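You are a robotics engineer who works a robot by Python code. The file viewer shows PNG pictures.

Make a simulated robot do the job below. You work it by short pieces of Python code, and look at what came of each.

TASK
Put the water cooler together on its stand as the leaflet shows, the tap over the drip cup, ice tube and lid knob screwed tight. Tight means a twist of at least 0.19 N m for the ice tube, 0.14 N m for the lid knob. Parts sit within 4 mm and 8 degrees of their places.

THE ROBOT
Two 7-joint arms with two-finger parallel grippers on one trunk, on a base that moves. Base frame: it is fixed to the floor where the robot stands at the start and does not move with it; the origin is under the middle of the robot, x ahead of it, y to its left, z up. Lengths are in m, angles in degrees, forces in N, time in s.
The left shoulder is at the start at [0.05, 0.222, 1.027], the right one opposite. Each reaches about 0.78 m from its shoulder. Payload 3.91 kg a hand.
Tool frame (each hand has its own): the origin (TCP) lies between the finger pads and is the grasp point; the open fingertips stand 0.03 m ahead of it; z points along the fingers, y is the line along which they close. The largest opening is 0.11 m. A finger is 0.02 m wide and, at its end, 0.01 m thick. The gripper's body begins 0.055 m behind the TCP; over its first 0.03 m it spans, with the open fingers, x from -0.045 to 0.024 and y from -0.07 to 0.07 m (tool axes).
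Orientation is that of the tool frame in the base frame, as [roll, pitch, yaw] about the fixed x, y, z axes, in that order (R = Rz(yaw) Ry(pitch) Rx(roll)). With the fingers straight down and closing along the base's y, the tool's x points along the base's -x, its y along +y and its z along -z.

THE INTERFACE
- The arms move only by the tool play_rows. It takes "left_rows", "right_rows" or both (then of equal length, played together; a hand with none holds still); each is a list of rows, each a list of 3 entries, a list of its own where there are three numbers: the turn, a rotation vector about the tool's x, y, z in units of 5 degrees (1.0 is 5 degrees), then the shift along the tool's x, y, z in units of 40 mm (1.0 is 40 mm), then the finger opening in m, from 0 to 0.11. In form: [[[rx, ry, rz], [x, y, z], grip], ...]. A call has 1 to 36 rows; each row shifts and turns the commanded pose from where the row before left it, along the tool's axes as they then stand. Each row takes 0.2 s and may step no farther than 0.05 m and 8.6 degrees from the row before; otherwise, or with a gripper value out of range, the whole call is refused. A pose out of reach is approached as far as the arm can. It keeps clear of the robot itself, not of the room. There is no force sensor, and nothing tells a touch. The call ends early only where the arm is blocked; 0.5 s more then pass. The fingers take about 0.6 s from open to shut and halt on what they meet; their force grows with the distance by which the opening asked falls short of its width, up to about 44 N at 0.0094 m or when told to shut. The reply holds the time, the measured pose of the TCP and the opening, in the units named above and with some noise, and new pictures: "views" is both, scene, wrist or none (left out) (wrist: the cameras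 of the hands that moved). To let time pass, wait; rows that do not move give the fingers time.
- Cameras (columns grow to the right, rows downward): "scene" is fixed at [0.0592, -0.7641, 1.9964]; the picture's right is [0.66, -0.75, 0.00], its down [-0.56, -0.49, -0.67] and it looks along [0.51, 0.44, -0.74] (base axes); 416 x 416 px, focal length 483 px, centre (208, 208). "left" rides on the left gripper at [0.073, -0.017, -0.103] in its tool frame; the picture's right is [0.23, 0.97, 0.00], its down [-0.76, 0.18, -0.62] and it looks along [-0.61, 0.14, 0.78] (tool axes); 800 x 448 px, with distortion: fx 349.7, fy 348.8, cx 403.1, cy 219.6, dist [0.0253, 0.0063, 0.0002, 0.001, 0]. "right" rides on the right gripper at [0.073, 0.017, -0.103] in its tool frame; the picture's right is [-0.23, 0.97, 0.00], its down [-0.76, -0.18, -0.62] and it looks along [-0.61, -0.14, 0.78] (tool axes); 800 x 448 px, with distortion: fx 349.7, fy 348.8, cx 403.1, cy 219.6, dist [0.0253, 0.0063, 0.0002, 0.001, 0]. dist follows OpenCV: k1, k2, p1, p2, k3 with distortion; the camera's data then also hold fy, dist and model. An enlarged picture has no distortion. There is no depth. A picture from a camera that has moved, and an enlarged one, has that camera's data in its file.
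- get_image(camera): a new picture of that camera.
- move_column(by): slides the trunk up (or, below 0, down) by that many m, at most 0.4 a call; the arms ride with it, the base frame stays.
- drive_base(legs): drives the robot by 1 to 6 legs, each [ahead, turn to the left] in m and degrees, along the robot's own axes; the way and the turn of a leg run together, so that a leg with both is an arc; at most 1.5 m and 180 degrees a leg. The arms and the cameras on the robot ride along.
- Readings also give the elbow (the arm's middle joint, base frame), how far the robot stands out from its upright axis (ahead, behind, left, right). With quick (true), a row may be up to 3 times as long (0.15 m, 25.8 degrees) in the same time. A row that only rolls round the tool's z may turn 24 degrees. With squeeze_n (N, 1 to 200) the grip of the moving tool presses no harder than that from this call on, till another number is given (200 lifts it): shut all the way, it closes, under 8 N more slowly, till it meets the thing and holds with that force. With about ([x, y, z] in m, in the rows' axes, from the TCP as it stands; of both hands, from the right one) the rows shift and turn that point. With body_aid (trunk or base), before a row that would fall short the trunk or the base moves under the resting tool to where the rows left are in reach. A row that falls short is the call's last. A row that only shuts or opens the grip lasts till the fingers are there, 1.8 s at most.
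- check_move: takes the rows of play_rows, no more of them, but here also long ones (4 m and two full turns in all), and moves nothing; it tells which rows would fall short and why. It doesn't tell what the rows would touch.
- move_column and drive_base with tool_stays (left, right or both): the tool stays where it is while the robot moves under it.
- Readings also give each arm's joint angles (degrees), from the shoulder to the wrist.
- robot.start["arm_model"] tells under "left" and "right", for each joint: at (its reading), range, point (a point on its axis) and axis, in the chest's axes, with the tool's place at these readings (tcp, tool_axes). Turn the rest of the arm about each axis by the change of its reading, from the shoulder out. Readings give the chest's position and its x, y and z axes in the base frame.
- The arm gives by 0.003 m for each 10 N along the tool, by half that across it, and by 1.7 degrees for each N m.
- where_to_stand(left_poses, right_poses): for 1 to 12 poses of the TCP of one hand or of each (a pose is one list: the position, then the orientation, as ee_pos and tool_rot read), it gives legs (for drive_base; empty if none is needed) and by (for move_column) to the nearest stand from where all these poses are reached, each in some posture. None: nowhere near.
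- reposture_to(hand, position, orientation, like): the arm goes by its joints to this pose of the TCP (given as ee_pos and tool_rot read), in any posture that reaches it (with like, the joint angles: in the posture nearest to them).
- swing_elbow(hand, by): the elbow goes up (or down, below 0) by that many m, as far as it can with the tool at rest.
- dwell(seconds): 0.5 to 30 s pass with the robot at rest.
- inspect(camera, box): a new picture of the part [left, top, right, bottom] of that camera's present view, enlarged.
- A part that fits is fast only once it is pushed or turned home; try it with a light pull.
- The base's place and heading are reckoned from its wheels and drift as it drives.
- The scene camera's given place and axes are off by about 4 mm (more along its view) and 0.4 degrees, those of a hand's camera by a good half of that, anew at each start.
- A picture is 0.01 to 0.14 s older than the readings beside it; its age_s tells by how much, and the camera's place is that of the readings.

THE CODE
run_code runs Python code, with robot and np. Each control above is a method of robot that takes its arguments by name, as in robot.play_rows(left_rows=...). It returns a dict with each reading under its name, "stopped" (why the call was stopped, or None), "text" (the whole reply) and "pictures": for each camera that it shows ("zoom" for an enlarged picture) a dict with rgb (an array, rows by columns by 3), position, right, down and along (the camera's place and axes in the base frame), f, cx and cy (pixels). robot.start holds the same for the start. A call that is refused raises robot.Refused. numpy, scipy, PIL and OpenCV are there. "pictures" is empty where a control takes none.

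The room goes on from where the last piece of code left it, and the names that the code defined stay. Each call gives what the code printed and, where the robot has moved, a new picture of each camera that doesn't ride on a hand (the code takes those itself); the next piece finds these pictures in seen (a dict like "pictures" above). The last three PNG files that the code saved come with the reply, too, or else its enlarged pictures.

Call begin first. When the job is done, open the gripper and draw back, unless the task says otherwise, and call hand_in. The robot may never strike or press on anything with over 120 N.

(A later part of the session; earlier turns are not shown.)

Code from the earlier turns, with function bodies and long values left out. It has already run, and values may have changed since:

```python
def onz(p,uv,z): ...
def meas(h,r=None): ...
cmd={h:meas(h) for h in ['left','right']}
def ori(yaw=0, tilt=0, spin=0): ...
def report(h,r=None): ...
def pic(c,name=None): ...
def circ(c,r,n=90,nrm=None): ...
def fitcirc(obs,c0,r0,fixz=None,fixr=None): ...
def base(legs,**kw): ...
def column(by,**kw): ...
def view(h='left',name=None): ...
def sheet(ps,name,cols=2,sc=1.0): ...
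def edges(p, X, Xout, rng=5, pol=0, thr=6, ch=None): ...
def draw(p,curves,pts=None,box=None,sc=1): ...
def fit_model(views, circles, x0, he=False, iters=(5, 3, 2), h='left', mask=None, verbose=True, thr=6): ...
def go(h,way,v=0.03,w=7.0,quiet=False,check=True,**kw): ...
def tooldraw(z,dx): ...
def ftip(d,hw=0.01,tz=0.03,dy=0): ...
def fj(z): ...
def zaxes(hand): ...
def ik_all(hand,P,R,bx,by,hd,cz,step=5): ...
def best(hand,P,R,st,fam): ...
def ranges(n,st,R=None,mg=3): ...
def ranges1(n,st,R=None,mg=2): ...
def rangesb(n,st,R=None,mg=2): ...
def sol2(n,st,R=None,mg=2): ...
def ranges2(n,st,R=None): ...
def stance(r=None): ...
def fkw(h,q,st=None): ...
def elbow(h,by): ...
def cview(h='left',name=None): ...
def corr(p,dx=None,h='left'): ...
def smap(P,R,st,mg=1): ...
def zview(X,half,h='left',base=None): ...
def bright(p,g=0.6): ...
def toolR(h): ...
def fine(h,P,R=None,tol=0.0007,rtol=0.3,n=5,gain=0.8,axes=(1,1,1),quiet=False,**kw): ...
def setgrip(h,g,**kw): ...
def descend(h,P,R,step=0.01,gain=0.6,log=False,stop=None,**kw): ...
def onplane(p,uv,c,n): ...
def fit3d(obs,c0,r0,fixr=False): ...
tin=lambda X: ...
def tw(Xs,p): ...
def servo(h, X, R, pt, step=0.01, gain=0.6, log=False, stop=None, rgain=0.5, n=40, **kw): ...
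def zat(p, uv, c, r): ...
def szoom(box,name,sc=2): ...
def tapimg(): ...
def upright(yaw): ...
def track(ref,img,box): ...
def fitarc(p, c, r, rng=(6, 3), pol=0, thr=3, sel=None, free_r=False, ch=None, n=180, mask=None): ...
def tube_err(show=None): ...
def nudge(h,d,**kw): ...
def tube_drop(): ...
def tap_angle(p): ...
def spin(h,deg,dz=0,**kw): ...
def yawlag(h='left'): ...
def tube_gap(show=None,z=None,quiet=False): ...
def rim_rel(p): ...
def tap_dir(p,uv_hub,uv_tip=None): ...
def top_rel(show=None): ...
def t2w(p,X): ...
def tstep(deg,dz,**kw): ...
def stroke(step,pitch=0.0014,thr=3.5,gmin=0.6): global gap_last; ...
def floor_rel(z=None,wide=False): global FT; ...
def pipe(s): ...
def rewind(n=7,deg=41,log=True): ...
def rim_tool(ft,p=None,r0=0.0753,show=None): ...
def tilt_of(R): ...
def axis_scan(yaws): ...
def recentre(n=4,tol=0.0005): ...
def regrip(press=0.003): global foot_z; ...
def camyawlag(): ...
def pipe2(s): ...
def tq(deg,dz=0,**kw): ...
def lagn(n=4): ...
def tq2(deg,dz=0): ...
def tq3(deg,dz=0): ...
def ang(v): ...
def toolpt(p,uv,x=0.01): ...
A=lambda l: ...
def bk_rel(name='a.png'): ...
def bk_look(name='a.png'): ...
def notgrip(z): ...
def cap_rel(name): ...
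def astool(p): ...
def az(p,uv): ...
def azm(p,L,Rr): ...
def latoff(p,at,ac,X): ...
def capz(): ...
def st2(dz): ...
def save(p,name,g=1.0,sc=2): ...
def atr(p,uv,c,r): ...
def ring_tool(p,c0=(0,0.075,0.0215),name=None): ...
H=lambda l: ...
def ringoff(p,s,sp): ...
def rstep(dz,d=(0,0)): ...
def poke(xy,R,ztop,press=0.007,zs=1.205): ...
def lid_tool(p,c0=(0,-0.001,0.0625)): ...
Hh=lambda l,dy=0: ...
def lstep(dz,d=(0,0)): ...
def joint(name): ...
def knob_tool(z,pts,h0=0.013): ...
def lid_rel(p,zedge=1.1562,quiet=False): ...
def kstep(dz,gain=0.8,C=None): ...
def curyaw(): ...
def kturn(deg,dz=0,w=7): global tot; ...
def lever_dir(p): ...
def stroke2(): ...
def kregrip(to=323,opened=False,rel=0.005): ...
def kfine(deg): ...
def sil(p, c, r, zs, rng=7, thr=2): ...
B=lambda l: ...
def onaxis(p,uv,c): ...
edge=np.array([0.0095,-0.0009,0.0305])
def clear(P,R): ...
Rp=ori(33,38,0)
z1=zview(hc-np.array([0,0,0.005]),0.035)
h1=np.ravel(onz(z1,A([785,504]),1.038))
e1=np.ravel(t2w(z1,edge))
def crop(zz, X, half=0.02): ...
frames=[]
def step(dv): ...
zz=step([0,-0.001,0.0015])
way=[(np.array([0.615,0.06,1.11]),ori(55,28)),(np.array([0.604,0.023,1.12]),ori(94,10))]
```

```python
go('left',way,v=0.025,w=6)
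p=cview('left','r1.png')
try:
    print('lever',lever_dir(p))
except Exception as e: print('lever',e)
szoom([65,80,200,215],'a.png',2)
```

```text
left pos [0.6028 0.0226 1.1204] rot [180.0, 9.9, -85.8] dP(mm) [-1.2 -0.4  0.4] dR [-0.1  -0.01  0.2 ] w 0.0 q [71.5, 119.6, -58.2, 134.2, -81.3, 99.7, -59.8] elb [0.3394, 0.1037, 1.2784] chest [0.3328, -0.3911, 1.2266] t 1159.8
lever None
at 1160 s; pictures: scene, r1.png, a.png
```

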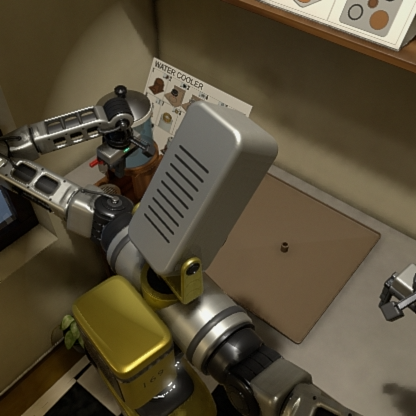

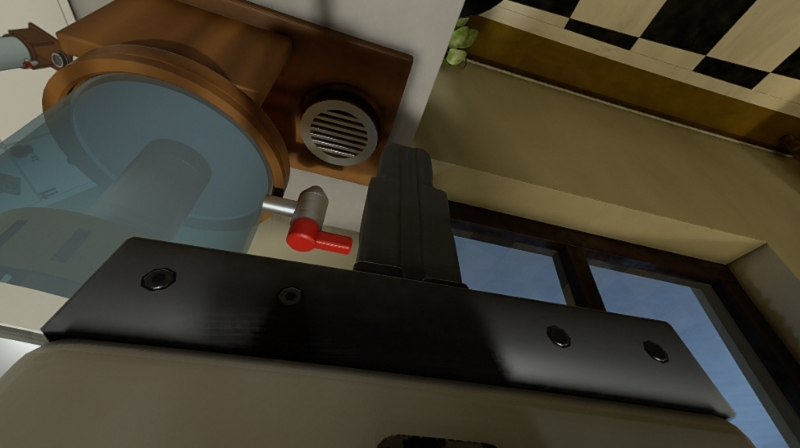

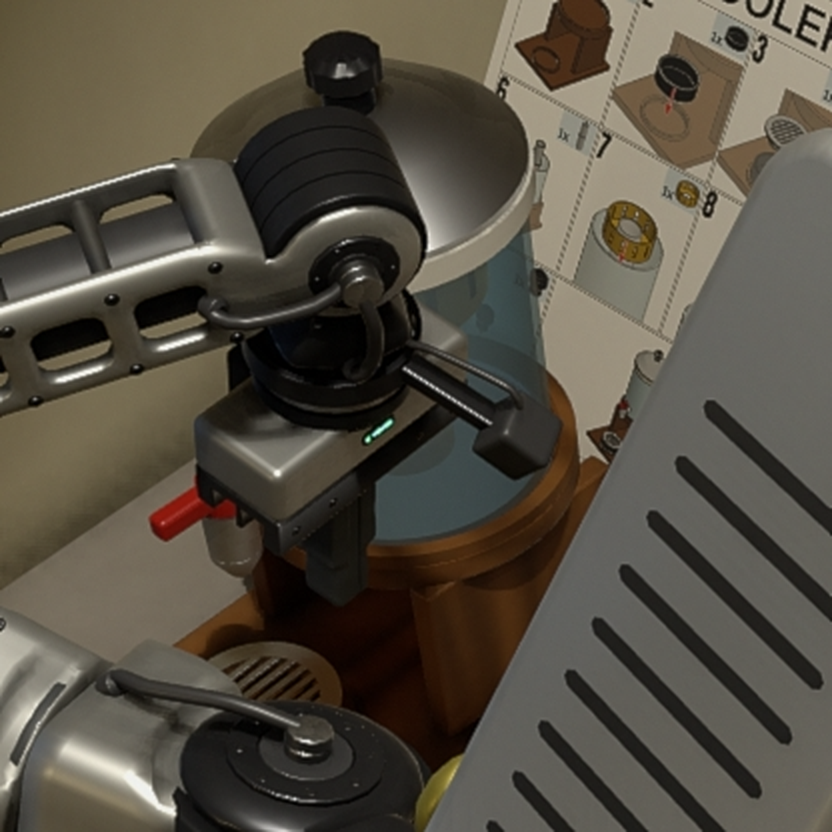

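```python
base([[0,-14]])
report('left'); report('right')
P,R=meas('left')[:2]; print(clear(P,R))
szoom([65,80,200,215],'a.png',2)
```

```text
None [0.3313, -0.394, -22.9] [0.3328, -0.3913, 1.2266] 1161.8 [0.368, 0.293, 0.554, 0.558]
left pos [ 0.6928 -0.0522  1.1198] rot [-180.0, 10.0, -99.3] dP(mm) [0. 0. 0.] dR [0. 0. 0.] w 0.0 q [71.5, 119.6, -58.3, 134.2, -81.4, 99.6, -59.9] elb [0.4555, 0.0862, 1.2792] chest [0.3328, -0.3913, 1.2266] t 1161.8
right pos [ 0.5111 -0.8143  1.2407] rot [180.0, 4.7, 156.9] dP(mm) [0. 0. 0.] dR [0. 0. 0.] w 0.11 q [-7.2, 115.9, 35.5, 115.7, 122.5, -97.1, 38.9] elb [0.2197, -0.8729, 1.3604] chest [0.3328, -0.3913, 1.2266] t 1161.8
0.112
at 1162 s; pictures: scene, a.png
```

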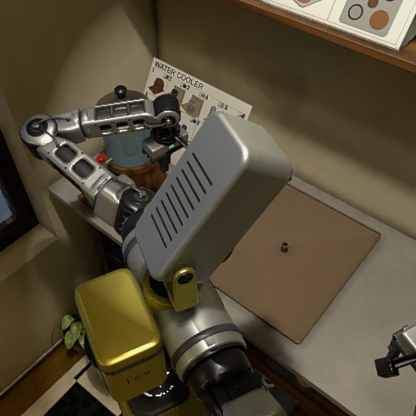

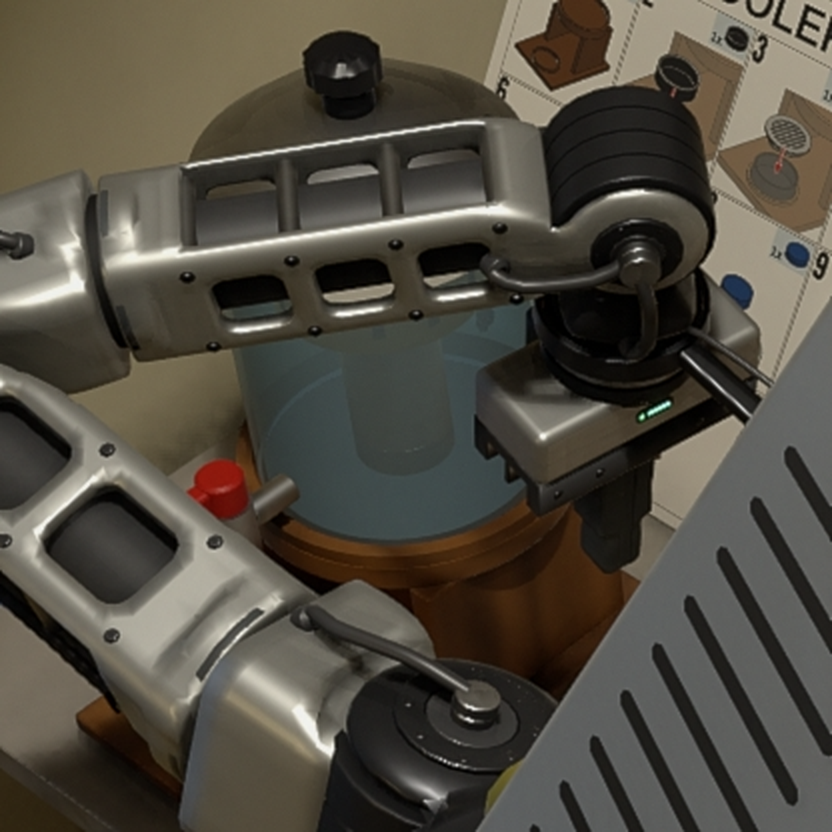

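```python
P,R=cmd['left']
tg=P+np.array([0.0,-0.055,0.02])
go('left',[(tg,R)],v=0.025)
setgrip('left',0.11)
robot.dwell(seconds=3)
report('left')
print(clear(*meas('left')[:2]))
p=cview('left','r2.png')
szoom([40,50,260,270],'a.png',2)
```

```text
left pos [ 0.6897 -0.1073  1.1433] rot [-180.0, 10.0, -99.3] dP(mm) [-3.1 -0.1  3.5] dR [0. 0. 0.] w 0.0 q [58.2, 111.9, -37.9, 136.9, -73.3, 103.3, -46.3] elb [0.5026, 0.081, 1.2917] chest [0.3312, -0.3905, 1.2253] t 1162.9
grip 0.1097 [0.6907, -0.1064, 1.1426] [-179.9, 10.0, -99.3]
left pos [ 0.6907 -0.1064  1.1426] rot [-179.9, 10.0, -99.3] dP(mm) [-2.1  0.8  2.8] dR [-0.02 -0.1  -0.02] w 0.1097 q [58.2, 111.8, -37.9, 136.9, -73.3, 103.3, -46.1] elb [0.505, 0.0833, 1.2913] chest [0.3313, -0.3906, 1.2253] t 1163.8
0.166
at 1167 s; pictures: scene, r2.png, a.png
```

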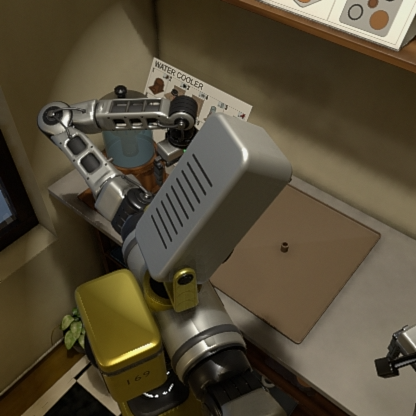

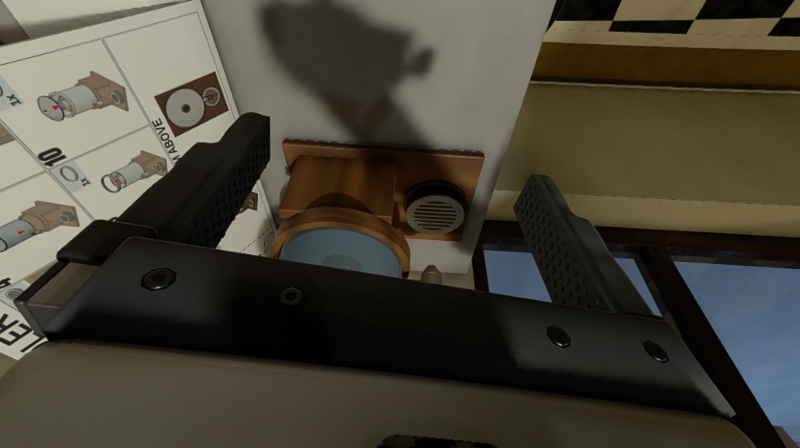

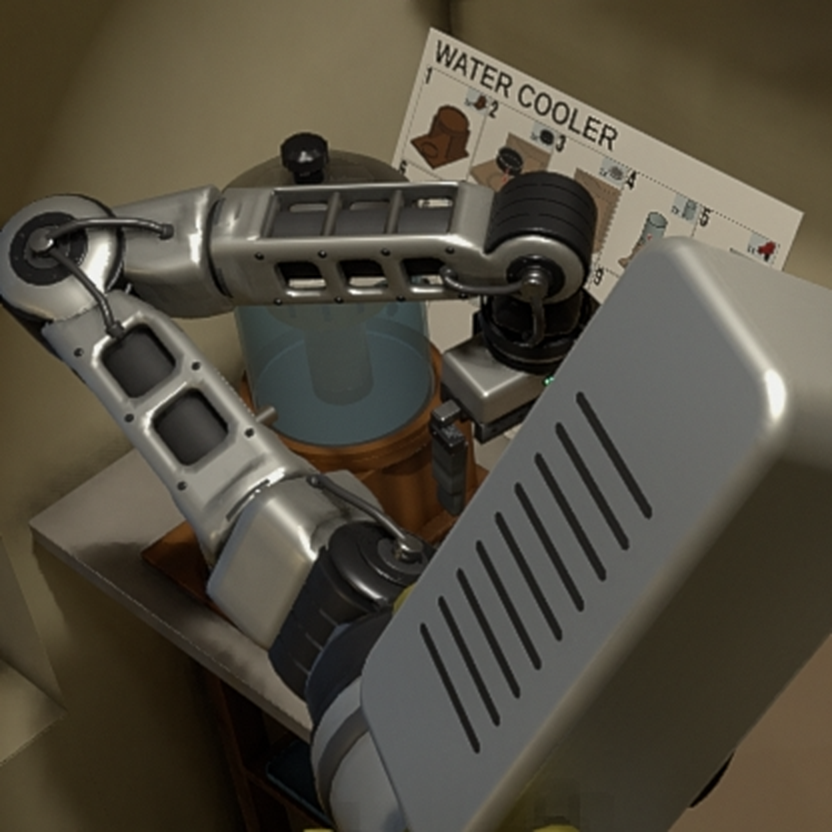

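Request:
hand_in()

```text
Handed in.
```

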